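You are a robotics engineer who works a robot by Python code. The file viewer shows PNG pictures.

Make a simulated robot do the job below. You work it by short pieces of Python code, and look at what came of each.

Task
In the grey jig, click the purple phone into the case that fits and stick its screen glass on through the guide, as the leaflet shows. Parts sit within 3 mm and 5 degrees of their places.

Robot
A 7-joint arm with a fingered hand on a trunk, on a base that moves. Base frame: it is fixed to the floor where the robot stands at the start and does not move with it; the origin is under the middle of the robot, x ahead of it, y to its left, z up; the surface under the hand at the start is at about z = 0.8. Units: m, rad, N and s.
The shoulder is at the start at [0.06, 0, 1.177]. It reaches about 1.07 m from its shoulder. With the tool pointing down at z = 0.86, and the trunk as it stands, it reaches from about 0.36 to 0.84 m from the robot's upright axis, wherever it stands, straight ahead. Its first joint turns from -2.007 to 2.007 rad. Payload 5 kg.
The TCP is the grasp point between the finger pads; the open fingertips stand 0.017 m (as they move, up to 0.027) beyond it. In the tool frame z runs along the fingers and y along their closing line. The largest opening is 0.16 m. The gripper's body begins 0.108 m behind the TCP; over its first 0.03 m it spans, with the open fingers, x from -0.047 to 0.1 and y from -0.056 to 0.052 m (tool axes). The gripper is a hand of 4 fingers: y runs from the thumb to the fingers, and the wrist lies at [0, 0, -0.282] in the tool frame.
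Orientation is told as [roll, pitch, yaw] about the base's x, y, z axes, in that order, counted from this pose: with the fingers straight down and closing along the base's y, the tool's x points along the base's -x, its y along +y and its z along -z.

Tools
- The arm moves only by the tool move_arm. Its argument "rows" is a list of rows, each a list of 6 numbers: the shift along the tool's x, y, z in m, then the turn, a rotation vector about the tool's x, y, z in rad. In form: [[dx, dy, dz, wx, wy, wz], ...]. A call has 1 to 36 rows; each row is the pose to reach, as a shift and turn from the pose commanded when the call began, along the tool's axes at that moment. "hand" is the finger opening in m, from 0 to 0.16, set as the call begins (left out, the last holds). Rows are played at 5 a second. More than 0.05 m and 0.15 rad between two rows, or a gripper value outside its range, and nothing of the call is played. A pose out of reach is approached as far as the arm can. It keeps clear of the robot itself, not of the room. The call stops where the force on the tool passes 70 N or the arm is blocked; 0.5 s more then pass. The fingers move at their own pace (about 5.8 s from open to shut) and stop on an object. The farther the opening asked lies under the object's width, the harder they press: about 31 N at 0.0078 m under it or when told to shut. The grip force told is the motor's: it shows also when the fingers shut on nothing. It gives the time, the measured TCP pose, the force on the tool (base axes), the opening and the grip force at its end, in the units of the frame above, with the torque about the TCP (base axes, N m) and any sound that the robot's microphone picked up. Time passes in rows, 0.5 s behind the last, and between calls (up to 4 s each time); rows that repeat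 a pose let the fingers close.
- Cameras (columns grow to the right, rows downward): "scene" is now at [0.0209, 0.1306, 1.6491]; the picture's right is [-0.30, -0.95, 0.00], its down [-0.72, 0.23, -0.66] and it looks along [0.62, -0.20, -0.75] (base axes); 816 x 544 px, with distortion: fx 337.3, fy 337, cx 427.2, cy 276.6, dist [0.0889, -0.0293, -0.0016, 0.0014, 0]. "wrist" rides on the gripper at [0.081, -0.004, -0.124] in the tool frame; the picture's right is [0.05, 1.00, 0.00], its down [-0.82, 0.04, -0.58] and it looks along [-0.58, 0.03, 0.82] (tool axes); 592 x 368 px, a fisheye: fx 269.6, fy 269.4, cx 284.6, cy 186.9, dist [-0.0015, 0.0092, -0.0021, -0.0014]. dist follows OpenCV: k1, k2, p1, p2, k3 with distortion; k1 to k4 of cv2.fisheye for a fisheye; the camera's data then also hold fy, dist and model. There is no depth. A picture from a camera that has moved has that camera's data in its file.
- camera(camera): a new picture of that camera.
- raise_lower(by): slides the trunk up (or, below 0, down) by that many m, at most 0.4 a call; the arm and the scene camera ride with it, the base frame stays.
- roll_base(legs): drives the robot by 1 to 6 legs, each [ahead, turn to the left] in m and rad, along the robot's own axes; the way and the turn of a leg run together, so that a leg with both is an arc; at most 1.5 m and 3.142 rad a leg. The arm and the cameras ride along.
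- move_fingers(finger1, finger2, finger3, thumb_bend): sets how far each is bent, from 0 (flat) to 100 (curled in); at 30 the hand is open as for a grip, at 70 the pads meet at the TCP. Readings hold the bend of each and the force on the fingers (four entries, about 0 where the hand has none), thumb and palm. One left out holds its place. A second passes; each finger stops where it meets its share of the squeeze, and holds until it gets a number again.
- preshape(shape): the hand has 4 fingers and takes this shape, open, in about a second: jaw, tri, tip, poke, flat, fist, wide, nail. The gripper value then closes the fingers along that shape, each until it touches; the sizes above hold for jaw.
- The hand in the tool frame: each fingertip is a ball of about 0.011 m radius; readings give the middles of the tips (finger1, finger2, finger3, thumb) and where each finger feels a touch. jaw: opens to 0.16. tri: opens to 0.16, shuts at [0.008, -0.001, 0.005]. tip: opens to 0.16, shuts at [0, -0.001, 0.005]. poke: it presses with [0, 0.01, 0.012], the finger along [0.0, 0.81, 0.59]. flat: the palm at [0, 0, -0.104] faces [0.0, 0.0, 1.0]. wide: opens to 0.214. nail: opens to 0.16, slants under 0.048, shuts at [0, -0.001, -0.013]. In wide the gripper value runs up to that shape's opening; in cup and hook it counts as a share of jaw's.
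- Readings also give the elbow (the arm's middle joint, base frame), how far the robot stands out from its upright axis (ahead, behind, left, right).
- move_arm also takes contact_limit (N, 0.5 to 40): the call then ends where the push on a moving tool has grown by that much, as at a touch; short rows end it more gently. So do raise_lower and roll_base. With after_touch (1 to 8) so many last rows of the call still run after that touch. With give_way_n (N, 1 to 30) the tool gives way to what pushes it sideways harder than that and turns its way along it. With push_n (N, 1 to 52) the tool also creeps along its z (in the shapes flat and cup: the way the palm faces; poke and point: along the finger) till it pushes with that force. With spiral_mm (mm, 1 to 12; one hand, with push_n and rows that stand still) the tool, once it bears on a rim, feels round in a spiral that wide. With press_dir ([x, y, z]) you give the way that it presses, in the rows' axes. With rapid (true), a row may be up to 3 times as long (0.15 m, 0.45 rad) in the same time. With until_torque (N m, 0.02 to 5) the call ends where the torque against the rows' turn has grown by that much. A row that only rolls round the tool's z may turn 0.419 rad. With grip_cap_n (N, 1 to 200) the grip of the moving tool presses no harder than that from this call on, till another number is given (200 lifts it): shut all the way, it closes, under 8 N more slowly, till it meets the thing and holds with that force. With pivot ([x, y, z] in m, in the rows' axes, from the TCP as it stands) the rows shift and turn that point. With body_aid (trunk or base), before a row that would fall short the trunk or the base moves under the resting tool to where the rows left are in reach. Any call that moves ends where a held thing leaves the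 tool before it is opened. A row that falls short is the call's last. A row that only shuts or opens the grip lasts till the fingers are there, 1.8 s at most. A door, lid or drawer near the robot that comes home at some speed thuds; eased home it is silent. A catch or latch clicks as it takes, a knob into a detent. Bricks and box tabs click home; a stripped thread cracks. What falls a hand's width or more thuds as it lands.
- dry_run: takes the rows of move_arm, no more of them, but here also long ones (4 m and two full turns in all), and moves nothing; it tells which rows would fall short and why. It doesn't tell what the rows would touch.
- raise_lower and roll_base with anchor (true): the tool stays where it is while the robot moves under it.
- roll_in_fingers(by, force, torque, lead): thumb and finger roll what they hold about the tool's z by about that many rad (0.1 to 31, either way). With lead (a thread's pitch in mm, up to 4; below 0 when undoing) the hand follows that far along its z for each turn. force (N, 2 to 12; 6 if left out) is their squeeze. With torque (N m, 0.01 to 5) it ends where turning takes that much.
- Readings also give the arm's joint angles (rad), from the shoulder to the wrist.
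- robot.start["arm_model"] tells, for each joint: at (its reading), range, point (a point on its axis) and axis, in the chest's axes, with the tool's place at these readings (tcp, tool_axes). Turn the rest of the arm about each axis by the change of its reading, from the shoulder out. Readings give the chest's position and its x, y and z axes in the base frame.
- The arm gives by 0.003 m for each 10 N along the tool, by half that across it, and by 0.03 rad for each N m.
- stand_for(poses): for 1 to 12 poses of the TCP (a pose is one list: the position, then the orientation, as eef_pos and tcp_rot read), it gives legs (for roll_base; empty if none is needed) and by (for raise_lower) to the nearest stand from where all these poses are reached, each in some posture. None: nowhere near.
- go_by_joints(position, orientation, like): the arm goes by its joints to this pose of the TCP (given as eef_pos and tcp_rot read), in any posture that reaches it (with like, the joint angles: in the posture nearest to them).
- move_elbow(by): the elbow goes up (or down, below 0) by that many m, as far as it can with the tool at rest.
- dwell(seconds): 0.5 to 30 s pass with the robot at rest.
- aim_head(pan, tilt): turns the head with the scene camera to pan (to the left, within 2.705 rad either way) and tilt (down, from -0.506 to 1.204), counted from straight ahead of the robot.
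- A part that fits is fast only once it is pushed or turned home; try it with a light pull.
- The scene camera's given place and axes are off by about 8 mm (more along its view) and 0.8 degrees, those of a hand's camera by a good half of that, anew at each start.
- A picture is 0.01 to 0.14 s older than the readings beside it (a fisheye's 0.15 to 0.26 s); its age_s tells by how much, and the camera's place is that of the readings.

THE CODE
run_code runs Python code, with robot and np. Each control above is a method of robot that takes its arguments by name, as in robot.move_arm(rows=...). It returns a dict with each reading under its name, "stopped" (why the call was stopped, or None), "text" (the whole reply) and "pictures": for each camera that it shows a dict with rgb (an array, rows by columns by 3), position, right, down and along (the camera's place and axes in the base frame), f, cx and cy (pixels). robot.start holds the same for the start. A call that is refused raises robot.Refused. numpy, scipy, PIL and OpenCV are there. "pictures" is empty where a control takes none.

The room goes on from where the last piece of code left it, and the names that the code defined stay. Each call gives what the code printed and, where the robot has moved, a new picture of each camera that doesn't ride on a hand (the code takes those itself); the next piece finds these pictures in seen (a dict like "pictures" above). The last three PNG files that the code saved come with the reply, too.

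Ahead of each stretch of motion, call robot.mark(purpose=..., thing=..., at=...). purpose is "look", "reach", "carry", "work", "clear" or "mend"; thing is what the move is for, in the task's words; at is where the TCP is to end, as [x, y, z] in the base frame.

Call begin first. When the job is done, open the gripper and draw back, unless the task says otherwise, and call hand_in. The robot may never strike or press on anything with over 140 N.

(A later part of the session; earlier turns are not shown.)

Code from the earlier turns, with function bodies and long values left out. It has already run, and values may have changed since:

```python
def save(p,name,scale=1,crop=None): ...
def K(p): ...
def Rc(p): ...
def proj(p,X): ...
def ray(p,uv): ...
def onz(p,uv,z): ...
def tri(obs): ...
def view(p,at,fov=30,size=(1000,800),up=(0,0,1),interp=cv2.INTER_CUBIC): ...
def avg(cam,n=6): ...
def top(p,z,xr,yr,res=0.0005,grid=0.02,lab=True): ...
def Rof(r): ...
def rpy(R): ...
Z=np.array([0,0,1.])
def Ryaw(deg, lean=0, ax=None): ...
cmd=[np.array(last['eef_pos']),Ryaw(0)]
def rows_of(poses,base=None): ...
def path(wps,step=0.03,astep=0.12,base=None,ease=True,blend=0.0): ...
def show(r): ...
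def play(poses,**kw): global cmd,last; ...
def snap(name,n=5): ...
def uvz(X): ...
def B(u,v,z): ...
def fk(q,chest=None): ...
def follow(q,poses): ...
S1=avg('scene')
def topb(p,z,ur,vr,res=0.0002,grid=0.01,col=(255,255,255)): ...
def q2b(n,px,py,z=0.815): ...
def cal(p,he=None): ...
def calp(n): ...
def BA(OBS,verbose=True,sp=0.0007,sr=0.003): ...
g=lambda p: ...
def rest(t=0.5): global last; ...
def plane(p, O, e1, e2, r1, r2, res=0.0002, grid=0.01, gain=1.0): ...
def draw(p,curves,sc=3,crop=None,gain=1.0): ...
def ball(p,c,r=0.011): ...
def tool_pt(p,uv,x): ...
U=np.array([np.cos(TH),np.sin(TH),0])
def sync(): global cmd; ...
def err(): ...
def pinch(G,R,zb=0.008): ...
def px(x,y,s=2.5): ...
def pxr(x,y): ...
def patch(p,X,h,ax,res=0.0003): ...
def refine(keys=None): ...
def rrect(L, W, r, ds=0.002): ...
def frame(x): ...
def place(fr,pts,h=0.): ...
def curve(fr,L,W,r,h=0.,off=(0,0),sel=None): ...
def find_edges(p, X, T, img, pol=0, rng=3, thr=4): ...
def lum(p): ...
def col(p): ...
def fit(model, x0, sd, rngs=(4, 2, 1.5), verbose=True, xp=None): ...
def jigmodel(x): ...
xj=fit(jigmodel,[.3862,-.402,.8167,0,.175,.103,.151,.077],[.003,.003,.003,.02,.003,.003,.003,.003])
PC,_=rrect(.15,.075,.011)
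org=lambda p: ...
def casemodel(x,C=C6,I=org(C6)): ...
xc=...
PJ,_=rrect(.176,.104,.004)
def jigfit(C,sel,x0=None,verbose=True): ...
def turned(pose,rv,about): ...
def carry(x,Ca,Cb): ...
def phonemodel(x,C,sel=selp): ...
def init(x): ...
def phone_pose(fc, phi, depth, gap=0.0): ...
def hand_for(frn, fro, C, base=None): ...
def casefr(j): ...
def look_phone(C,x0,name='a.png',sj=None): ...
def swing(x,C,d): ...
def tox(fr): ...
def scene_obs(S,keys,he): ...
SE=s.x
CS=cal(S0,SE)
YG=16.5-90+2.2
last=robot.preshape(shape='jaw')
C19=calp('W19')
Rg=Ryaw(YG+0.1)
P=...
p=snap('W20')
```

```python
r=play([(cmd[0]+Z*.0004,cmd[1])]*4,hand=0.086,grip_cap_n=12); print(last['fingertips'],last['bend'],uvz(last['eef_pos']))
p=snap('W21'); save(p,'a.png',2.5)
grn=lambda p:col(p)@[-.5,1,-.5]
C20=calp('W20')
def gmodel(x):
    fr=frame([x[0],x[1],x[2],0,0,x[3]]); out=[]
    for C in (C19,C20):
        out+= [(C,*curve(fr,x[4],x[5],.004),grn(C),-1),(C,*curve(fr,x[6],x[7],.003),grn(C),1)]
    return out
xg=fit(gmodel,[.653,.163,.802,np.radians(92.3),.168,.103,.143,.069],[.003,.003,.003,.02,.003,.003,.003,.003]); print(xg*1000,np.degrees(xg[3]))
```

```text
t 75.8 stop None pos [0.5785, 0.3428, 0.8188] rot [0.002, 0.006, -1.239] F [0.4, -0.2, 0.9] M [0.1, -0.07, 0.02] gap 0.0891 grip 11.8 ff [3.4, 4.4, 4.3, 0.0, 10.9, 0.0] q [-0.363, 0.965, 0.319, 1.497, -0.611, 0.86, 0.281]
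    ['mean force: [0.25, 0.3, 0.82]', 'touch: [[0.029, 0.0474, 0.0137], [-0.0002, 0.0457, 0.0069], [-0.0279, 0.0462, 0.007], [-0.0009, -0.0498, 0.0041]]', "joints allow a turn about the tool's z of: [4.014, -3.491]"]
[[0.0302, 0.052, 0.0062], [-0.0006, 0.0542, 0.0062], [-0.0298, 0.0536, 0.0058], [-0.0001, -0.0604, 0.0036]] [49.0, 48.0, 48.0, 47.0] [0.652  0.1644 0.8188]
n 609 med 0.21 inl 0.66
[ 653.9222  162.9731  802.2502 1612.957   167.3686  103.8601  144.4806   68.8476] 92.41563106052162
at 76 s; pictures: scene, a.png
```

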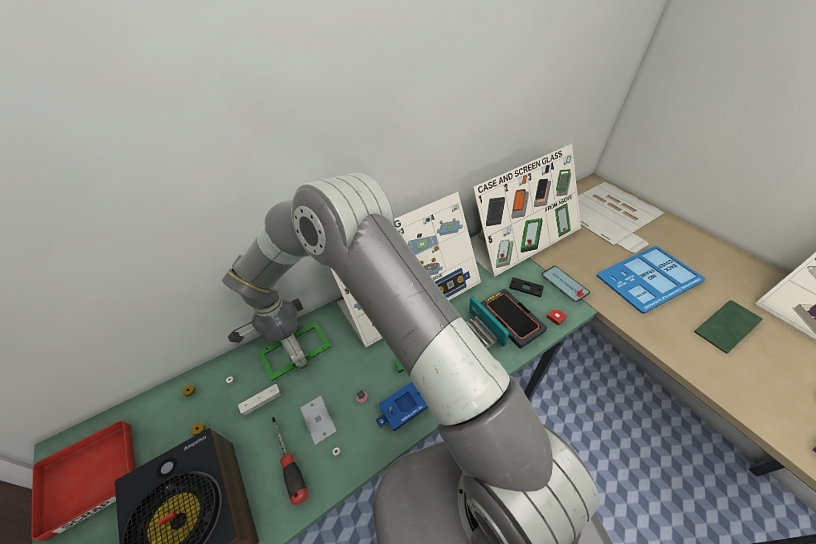

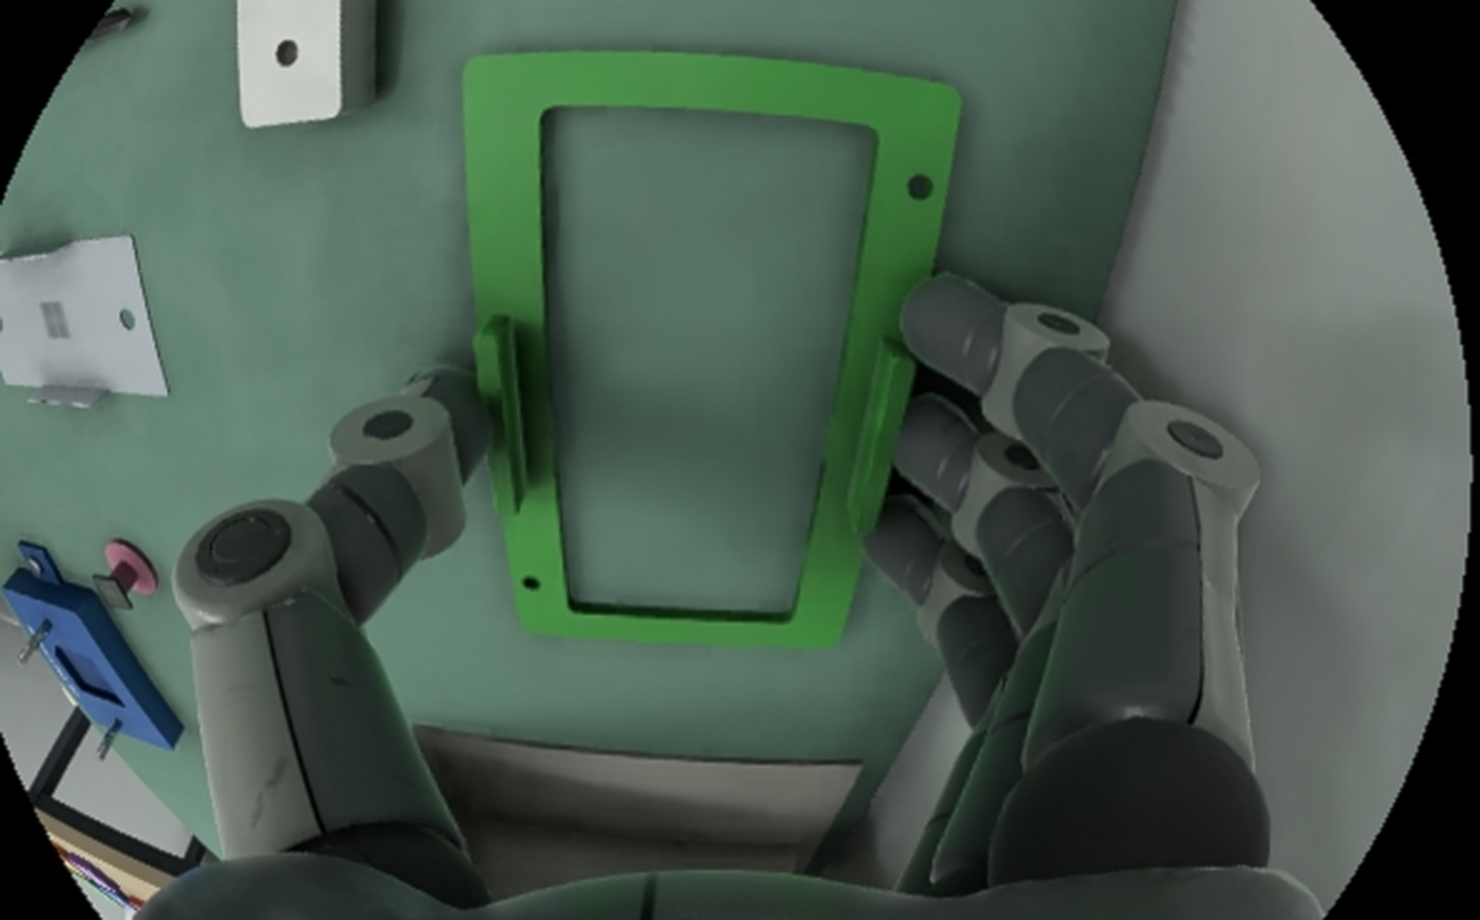

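```python
sync()
YQ=16.95-180
robot.mark(purpose='carry',thing='guide',at=list(map(float,B(0.3865,-0.405,0.838))))
P=path([(B(0.648,0.164,0.86),Rg),(B(0.47,0.14,0.945),Ryaw(-85)),(B(0.40,-0.10,0.965),Ryaw(-125)),(B(0.387,-0.41,0.955),Ryaw(YQ)),(B(0.387,-0.408,0.857),Ryaw(YQ))],step=.036,astep=.12,blend=1.3)
P=P[:-2]+[(B(0.387,-0.408,z),Ryaw(YQ)) for z in(.873,.863,.857)]
print(len(P),[np.round(uvz(p[0]),3).tolist() for p in P[-8:]])
r=play(P); rest(); err(); print(last['fingertips'],last['bend'])
p=snap('W22'); save(p,'a.png',2.5)
```

```text
28 [[0.39, -0.327, 0.958], [0.389, -0.363, 0.957], [0.388, -0.391, 0.948], [0.387, -0.406, 0.927], [0.387, -0.409, 0.895], [0.387, -0.408, 0.873], [0.387, -0.408, 0.863], [0.387, -0.408, 0.857]]
t 81.9 stop None pos [0.4874, -0.2807, 0.8614] rot [0.007, -0.004, -2.846] F [0.8, -0.4, -0.9] M [0.0, -0.01, 0.0] gap 0.0887 grip 12.1 ff [2.9, 4.5, 4.6, 0.0, 10.8, 0.1] q [0.485, 0.672, -0.113, 1.918, -0.047, 0.648, 0.435]
    ['touch: [[0.0262, 0.0475, 0.0111], [0.0001, 0.0458, 0.0075], [-0.0278, 0.0456, 0.0076], [-0.0002, -0.0509, 0.0039]]', "joints allow a turn about the tool's z of: [4.014, -4.189]"]
t 82.4 stop None pos [0.4872, -0.2807, 0.8609] rot [0.007, -0.004, -2.846] F [0.4, 0.6, -0.4] M [-0.01, 0.0, -0.01] gap 0.0887 grip 11.3 ff [2.9, 4.5, 4.7, 0.0, 10.7, 0.1] q [0.485, 0.672, -0.113, 1.918, -0.045, 0.646, 0.435]
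    ['mean force: [-0.02, -0.29, -0.49]', 'touch: [[0.0259, 0.0464, 0.0109], [-0.0002, 0.0453, 0.0073], [-0.0287, 0.0459, 0.0071], [-0.0001, -0.0502, 0.0031]]']
meas-cmd uvz mm [0.4139 0.487  3.9   ] rot deg [-0.4028  0.2261 -0.013 ]
[[0.0299, 0.0502, 0.0062], [0.0003, 0.0542, 0.0071], [-0.0298, 0.0536, 0.0058], [-0.0001, -0.0604, 0.0036]] [50.0, 48.0, 48.0, 47.0]
at 82 s; pictures: scene, a.png
```

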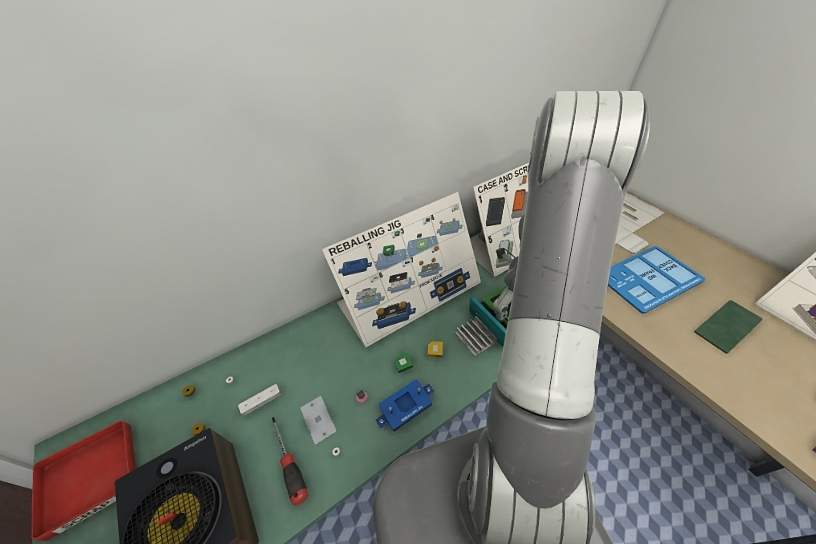

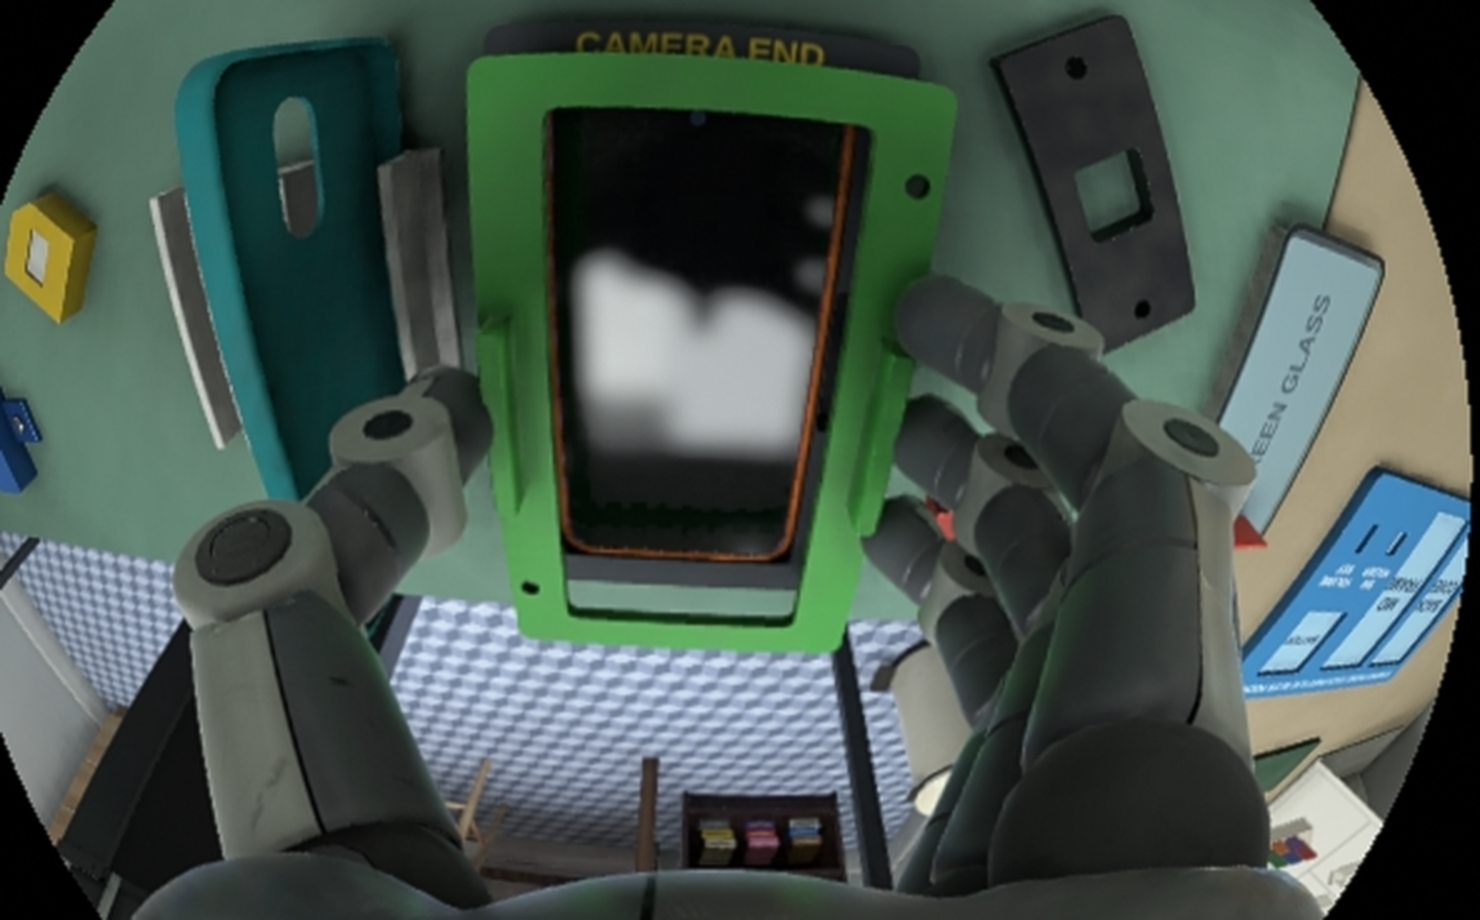

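```python
C22=calp('W22')
PG,_=rrect(.167,.104,.004)
selg=~((abs(PG[:,1])>.045)&(PG[:,0]>-.05)&(PG[:,0]<.045))
def guidefit(C,x0,free=False):
    x=fit(lambda x:[(C,*curve(frame(x),x[6],x[7],.004,sel=selg),grn(C),-1)],x0,[.005,.005,.005,.05,.05,.05,.00005,.002 if free else .00005],(6,3,1.5)); print('guide',x[:3]*1000,np.degrees(x[3:6]),x[6:]*1000); return x
g20=guidefit(C20,[.653,.163,.802,0,0,xg[3],.1674,.1039],True)
g22=guidefit(C22,carry(g20,C20,C22))
def jigfit2(C,selcase,seljig,x0=None):
    I=col(C)@[-1,2,-1]
    def m(x):
        out=[(C,*curve(casefr(x),*xc[6:],sel=selcase),org(C),-1)]
        if seljig is not None: out.append((C,*curve(frame([*x[:3],0,0,x[3]]),xj[4],xj[5],.004,sel=seljig),I,1))
        return out
    x=fit(m,np.r_[.3865,-.403,.8175,xj[3]] if x0 is None else x0,[.002,.002,.002,.006],(4,2,1.5)); print('jig',x[:3]*1000,np.degrees(x[3])); return x
j22=jigfit2(C22,((PC[:,1]<-.03)&(PC[:,0]<.06))|(PC[:,0]<-.068),PJ[:,0]>.081)
fj=frame([*j22[:3],0,0,j22[3]])
def circ(fr,c,r,h=0): t=np.linspace(0,2*np.pi,30); return place(fr,np.c_[c[0]+r*np.cos(t),c[1]+r*np.sin(t)],h)
pins=[(.0608,-.0454),(-.0608,.0454)]
def showg(C,g,j,name='a.png'):
    fj=frame([*j[:3],0,0,j[3]])
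    save(draw(C,[(curve(frame(g),g[6],g[7],.004)[0],(0,255,255)),(curve(frame(g),xg[6],xg[7],.003)[0],(0,255,255)),(curve(fj,xj[4],xj[5],.004)[0],(255,255,0)),(curve(casefr(j),*xc[6:])[0],(255,255,0))]+[(circ(frame(g),c,.0026),(0,255,255)) for c in pins]+[(circ(fj,c,.002,.006),(255,0,0)) for c in pins],5,(170,0,400,275),1.4),name)
showg(C22,g22,j22)
```

```text
n 108 med 0.098 inl 0.99
guide [654.3666 162.9471 802.2969] [-0.0892  0.1168 92.4085] [167.3998 103.0092]
n 108 med 0.103 inl 1.0
guide [ 384.4061 -406.5581  843.5897] [0.0901 2.361  0.2729] [167.4023 103.004 ]
n 110 med 0.102 inl 0.89
jig [ 387.8484 -403.5739  818.1168] 0.6976069652436305
at 82 s; pictures: a.png
```

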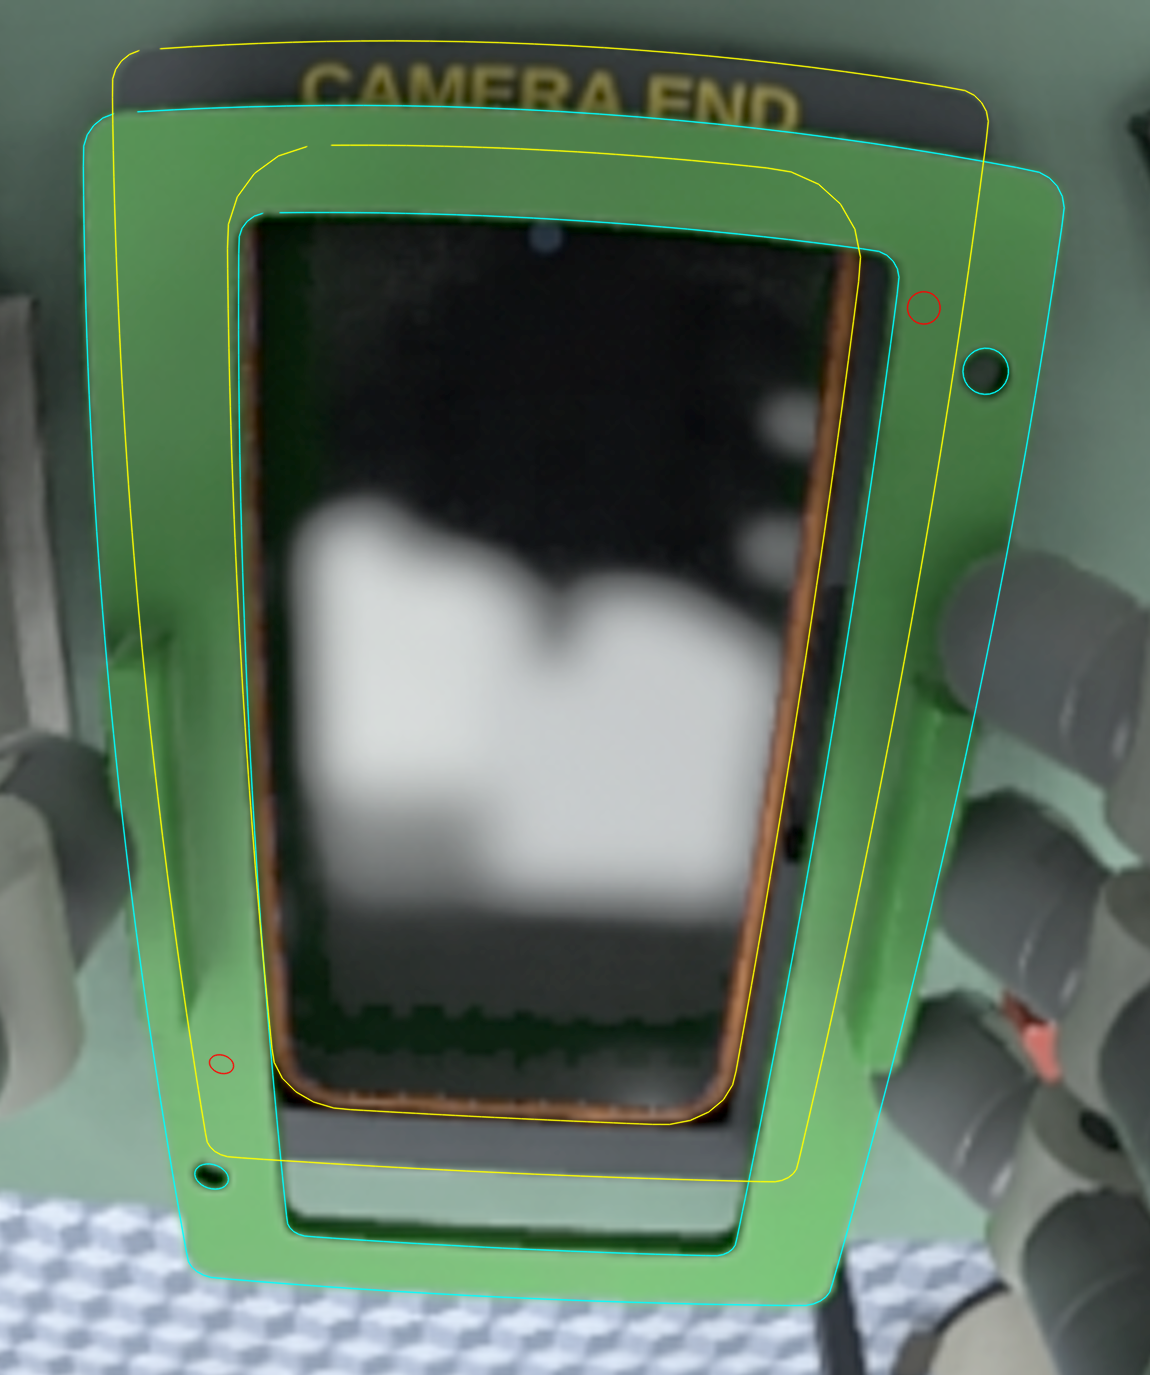

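```python
def hand_rigid(frn,fro,C):
    off=cmd[0]-C['tcp']; Q=frn[1]@fro[1].T
    return (frn[0]+Q@(C['tcp']-fro[0])+off,Q@cmd[1])
t=hand_rigid(frame([j22[0]-.0002,j22[1],j22[2]+.015,0,0,np.radians(.55)]),frame(g22),C22); print(uvz(t[0]-cmd[0]))
r=play(path([t],step=.005),contact_limit=3); rest(); err()
p=snap('W23'); C23=calp('W23')
g23=guidefit(C23,carry(g22,C22,C23))
j23=jigfit2(C23,(PC[:,0]<-.068),(PJ[:,0]>.081)|((PJ[:,0]<-.087)&(abs(PJ[:,1])<.03)))
showg(C23,g23,j23)
```

```text
[ 0.0025  0.003  -0.0104]
t 83.8 stop None pos [0.4877, -0.2774, 0.8501] rot [0.007, 0.038, -2.839] F [-0.6, 0.3, -0.7] M [-0.06, -0.01, 0.01] gap 0.0887 grip 11.6 ff [3.0, 4.5, 4.6, 0.0, 10.7, 0.0] q [0.529, 0.677, -0.072, 1.948, 0.003, 0.567, 0.408]
    ['touch: [[0.0263, 0.047, 0.0105], [0.0, 0.0461, 0.0063], [-0.0283, 0.0462, 0.0069], [-0.0003, -0.0492, 0.0042]]', "joints allow a turn about the tool's z of: [3.665, -4.189]"]
t 84.3 stop None pos [0.4878, -0.2777, 0.8497] rot [0.007, 0.038, -2.839] F [0.1, 0.5, -0.5] M [-0.01, -0.02, -0.03] gap 0.0887 grip 11.5 ff [2.9, 4.5, 4.7, 0.1, 10.7, 0.1] q [0.529, 0.679, -0.072, 1.948, 0.003, 0.569, 0.408]
    ['mean force: [-0.18, -0.26, -0.54]', 'touch: [[0.0253, 0.0462, 0.0101], [-0.0003, 0.0461, 0.0073], [-0.0286, 0.0456, 0.0073], [0.0005, -0.0505, 0.0041]]']
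meas-cmd uvz mm [-0.6898  0.1738  3.0624] rot deg [-0.3058  0.1793  0.0943]
n 108 med 0.099 inl 0.99
guide [ 386.4703 -403.4118  833.1091] [-0.0029 -0.1744  0.5655] [167.4068 102.706 ]
n 73 med 0.107 inl 0.9
jig [ 386.7959 -404.1339  817.4668] 0.38584318813929414
at 84 s; pictures: scene, a.png
```

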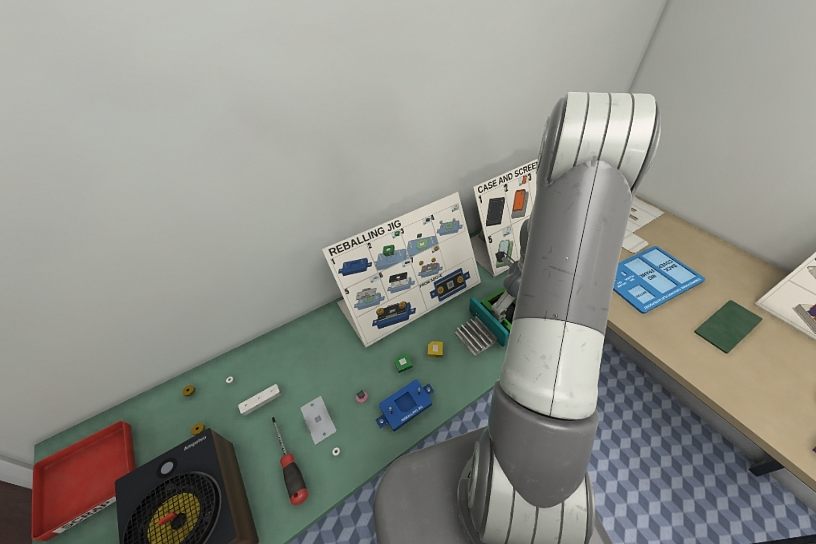

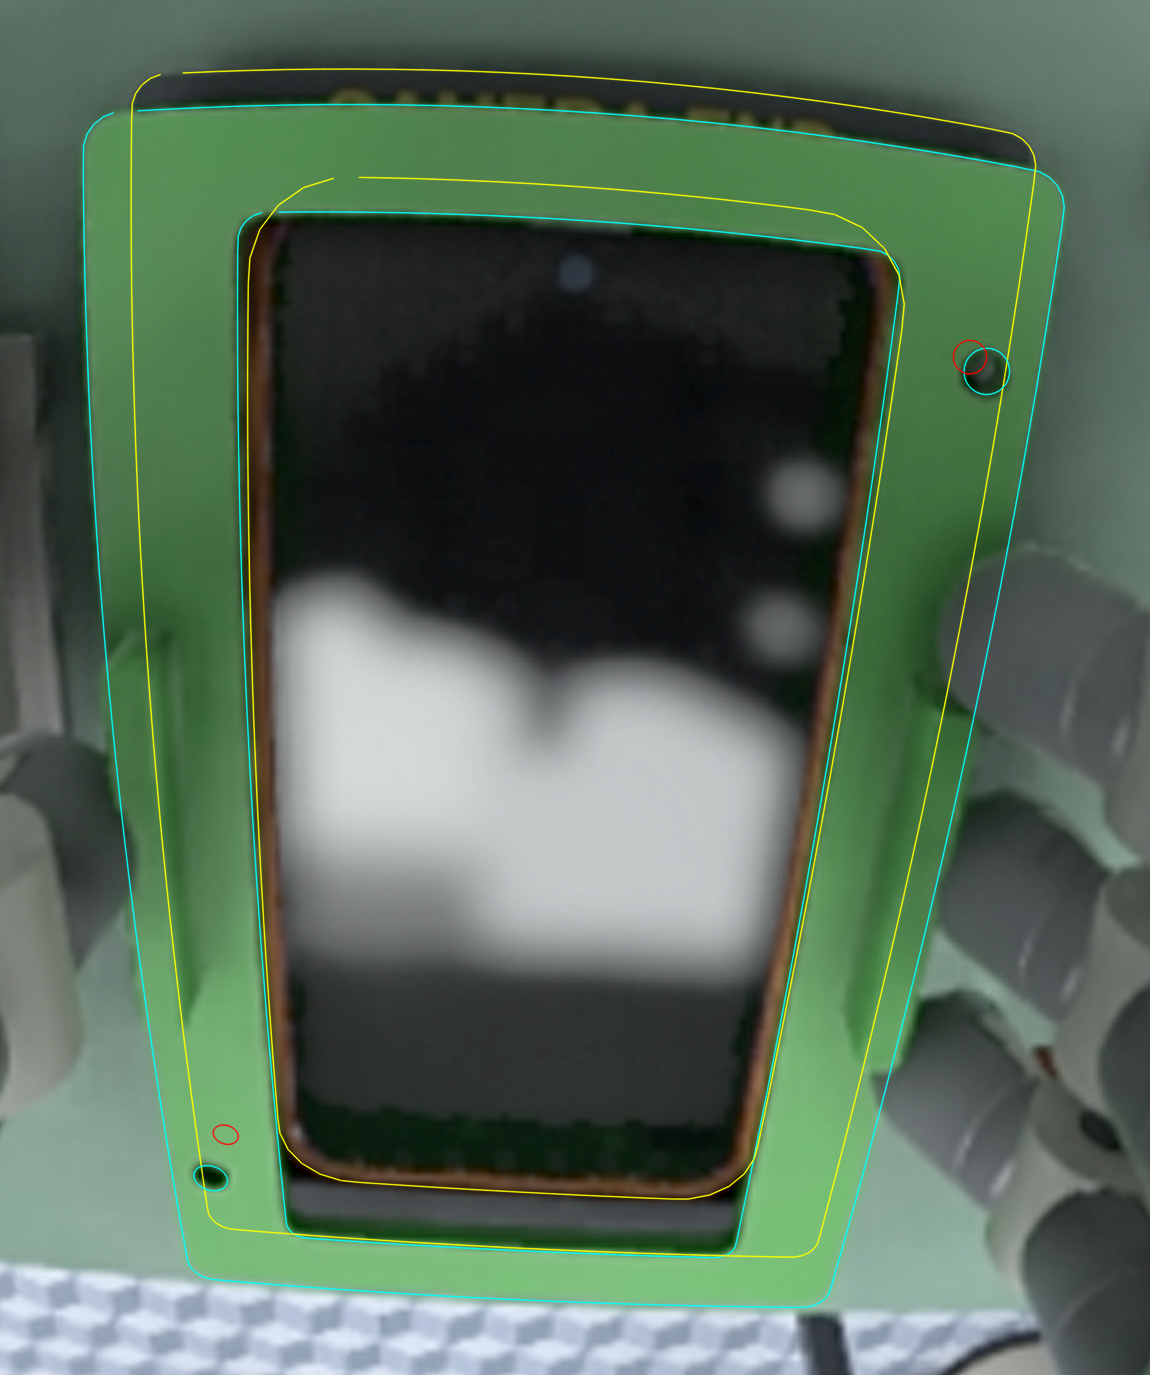

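```python
t=turned(cmd,Z*np.radians(-.12),cmd[0]); t=(t[0]+B(.0003,-.0006,0),t[1])
r=play([(t[0]-Z*h,t[1]) for h in np.arange(.001,.0155,.0014)],contact_limit=4); print(uvz(last['eef_pos']))
p=snap('W24'); C24=calp('W24')
g24=guidefit(C24,carry(g23,C23,C24))
j24=jigfit2(C24,(PC[:,0]<-1.068)|(np.arange(len(PC))==0),(PJ[:,0]>.081))
showg(C24,g24,j24); save(p,'b.png',2.5)
```

```text
t 86.9 stop stopped in row 10: the force on the tool changed by as much as was asked; the commanded pose now lies on the row's line, as far along as the tool got pos [0.4895, -0.2794, 0.8368] rot [0.007, 0.038, -2.841] F [-0.6, 1.3, 0.0] M [-0.02, 0.01, -0.03] gap 0.0886 grip 11.7 ff [3.0, 4.5, 4.8, 0.0, 10.9, 0.0] q [0.531, 0.705, -0.07, 1.941, 0.012, 0.546, 0.412]
    ['touch: [[0.026, 0.047, 0.0095], [-0.0008, 0.0458, 0.0077], [-0.0279, 0.0459, 0.0073], [0.0003, -0.0498, 0.0044]]', "joints allow a turn about the tool's z of: [3.665, -4.189]", "stopped in row 10: the force on the tool changed by as much as was asked; the commanded pose now lies on the row's line, as far along as the tool got"]
[ 0.39   -0.4069  0.8368]
n 108 med 0.115 inl 0.96
guide [ 388.5464 -404.9785  821.8559] [ 0.1238 -0.052   0.5292] [167.3934 102.7299]
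n 33 med 0.204 inl 0.76
jig [ 388.8602 -404.7595  817.2299] 0.5171160672528756
at 87 s; pictures: scene, a.png, b.png
```

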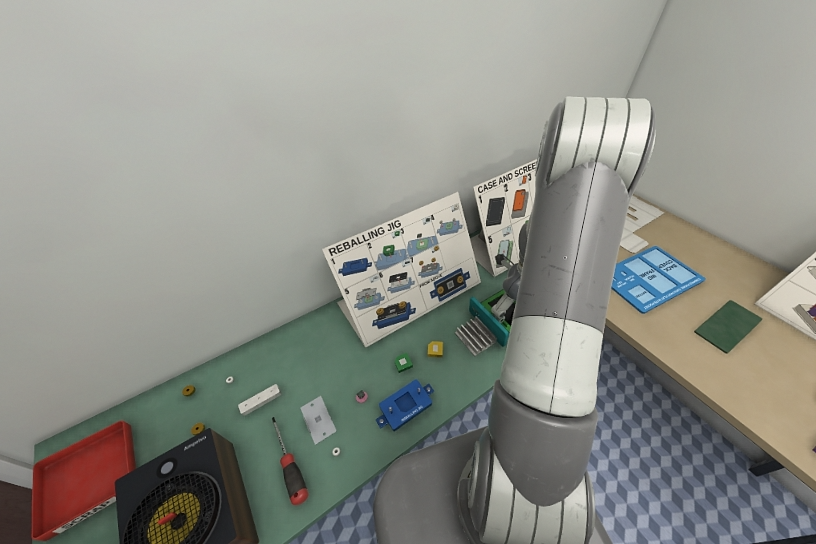

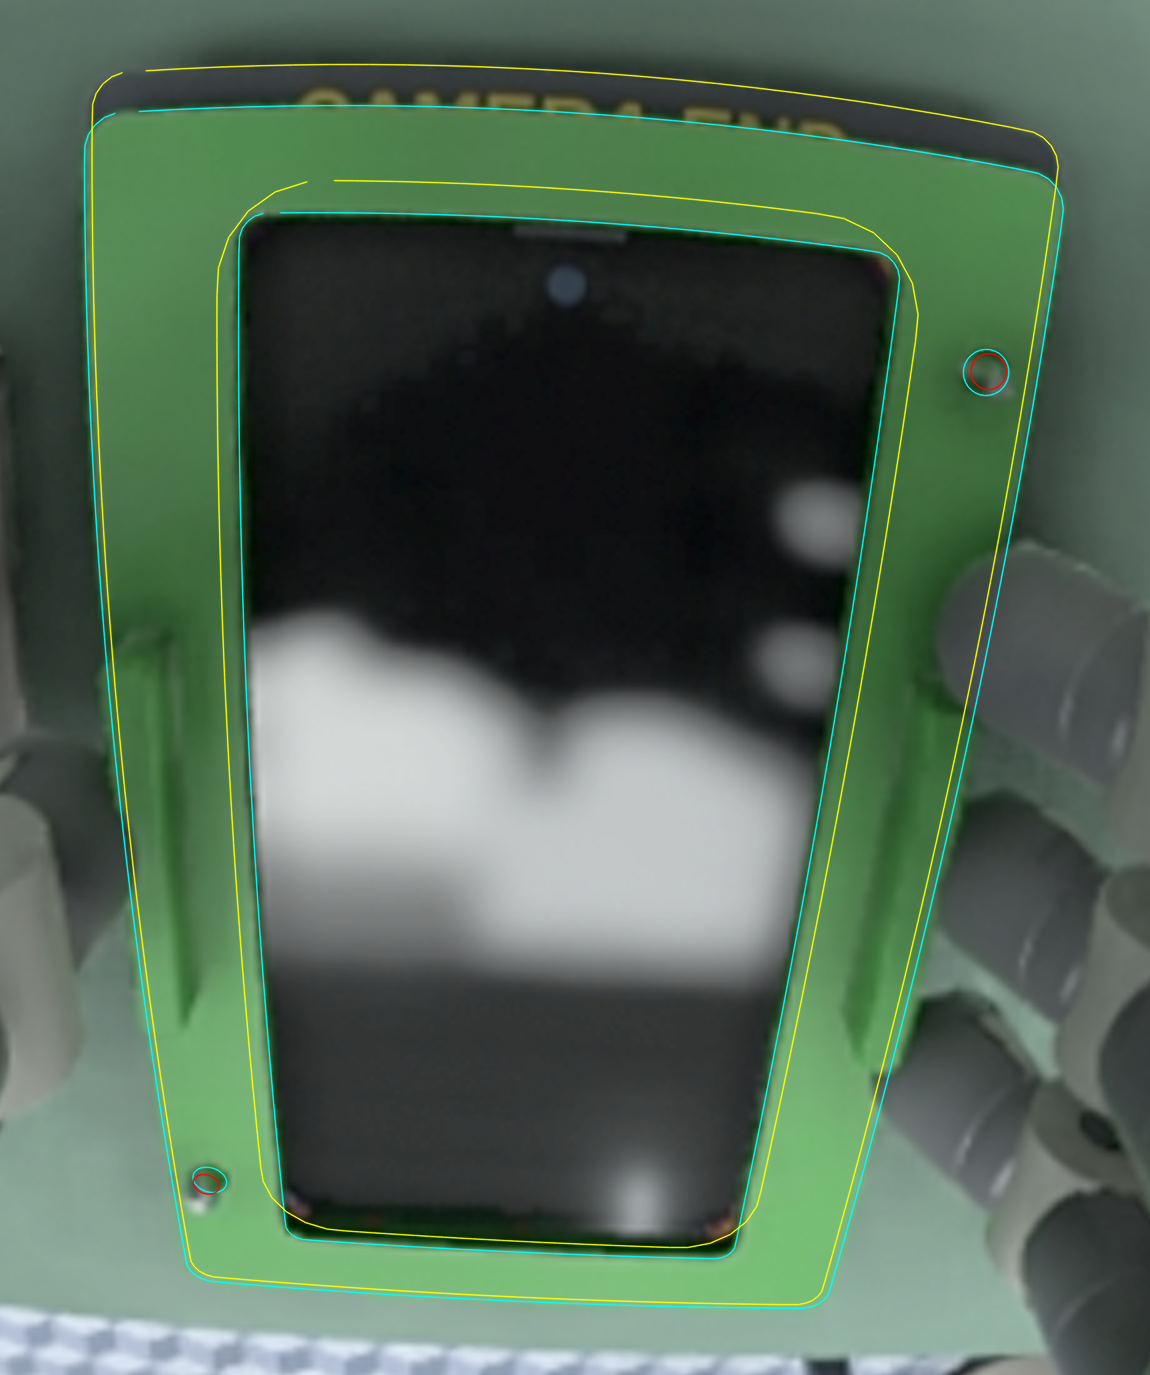

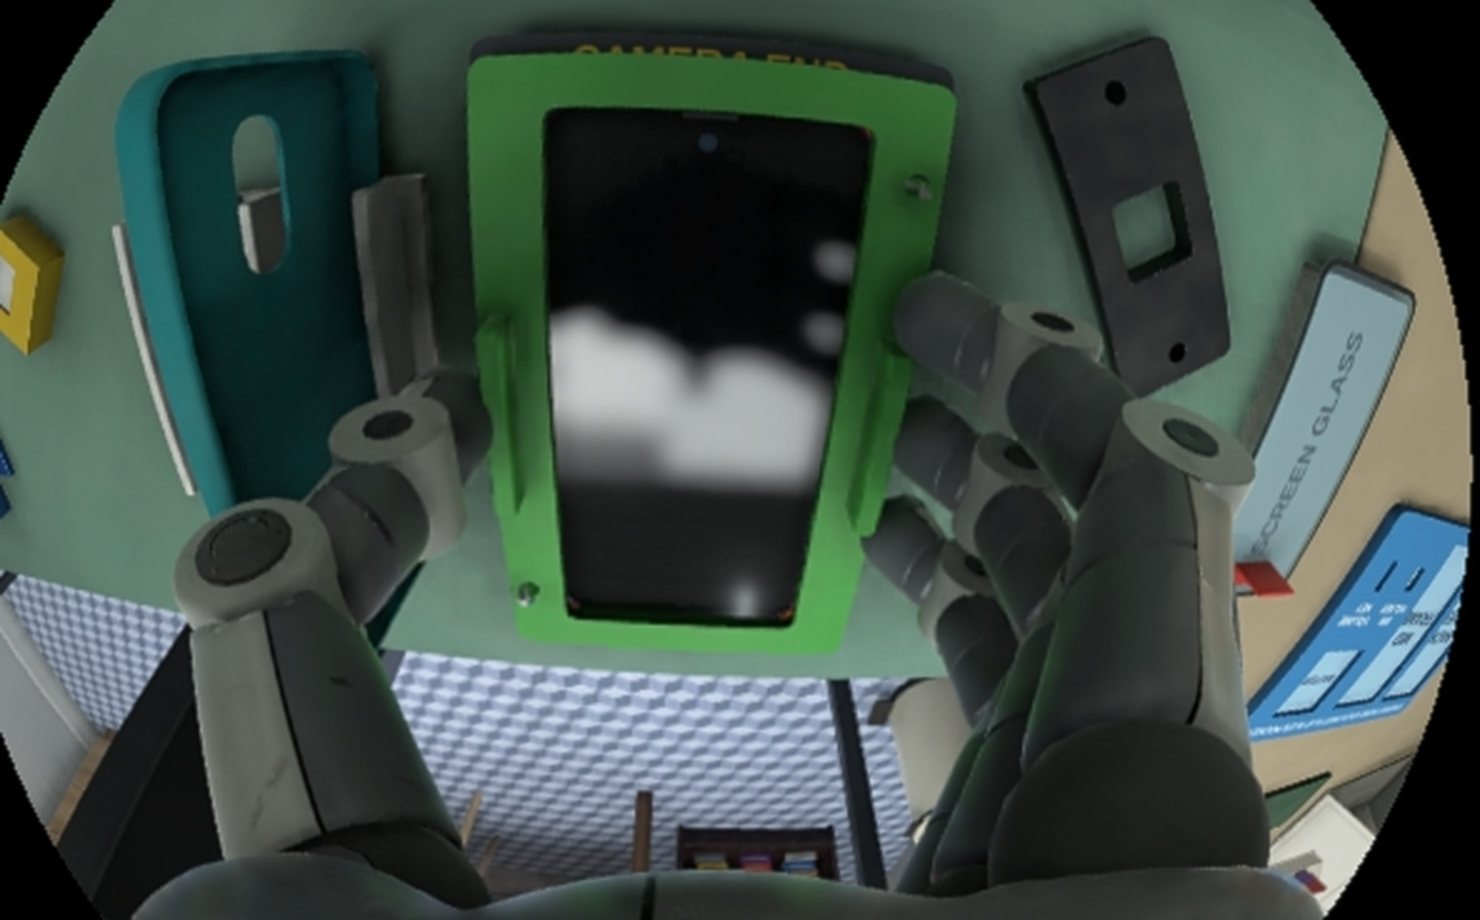

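```python
robot.mark(purpose='work',thing='guide',at=list(map(float,cmd[0]-Z*.001)))
t=tuple(cmd)
r=play([(t[0]-Z*h,t[1]) for h in np.arange(.0012,.0085,.0012)],contact_limit=14); print(uvz(last['eef_pos']))
p=snap('W25'); save(p,'b.png',2.5)
ims=[view(C,B(.345,-.63,.82),fv,(600,500),up=U)['rgb'] for C,fv in [(calp('W0'),12),(calp('W1'),14),(C24,24),(cal(S1,SE),8)]]
save(np.vstack([np.hstack(ims[:2]),np.hstack(ims[2:])]),'a.png')
ims=[topb(C,.8097,(.30,.48),(-.69,-.57),.0003) for C in (calp('W0'),calp('W1'),calp('W2'),C23)]
save(np.hstack(ims),'c.png')
```

```text
t 88.8 stop stopped in row 7: the force on the tool changed by as much as was asked; the commanded pose now lies on the row's line, as far along as the tool got pos [0.4898, -0.2797, 0.8363] rot [0.014, 0.042, -2.838] F [-0.2, 0.4, 1.7] M [-0.05, -0.03, -0.03] gap 0.0884 grip 9.9 ff [3.4, 4.0, 4.8, 0.1, 9.8, 0.0] q [0.531, 0.703, -0.07, 1.944, 0.017, 0.536, 0.414]
    ['touch: [[0.0262, 0.0466, 0.012], [0.0, 0.0442, 0.006], [-0.0287, 0.0463, 0.0079], [-0.0004, -0.0507, 0.005]]', "joints allow a turn about the tool's z of: [3.665, -4.189]", "stopped in row 7: the force on the tool changed by as much as was asked; the commanded pose now lies on the row's line, as far along as the tool got"]
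[ 0.3902 -0.4073  0.8363]
at 89 s; pictures: scene, b.png, a.png, c.png
```

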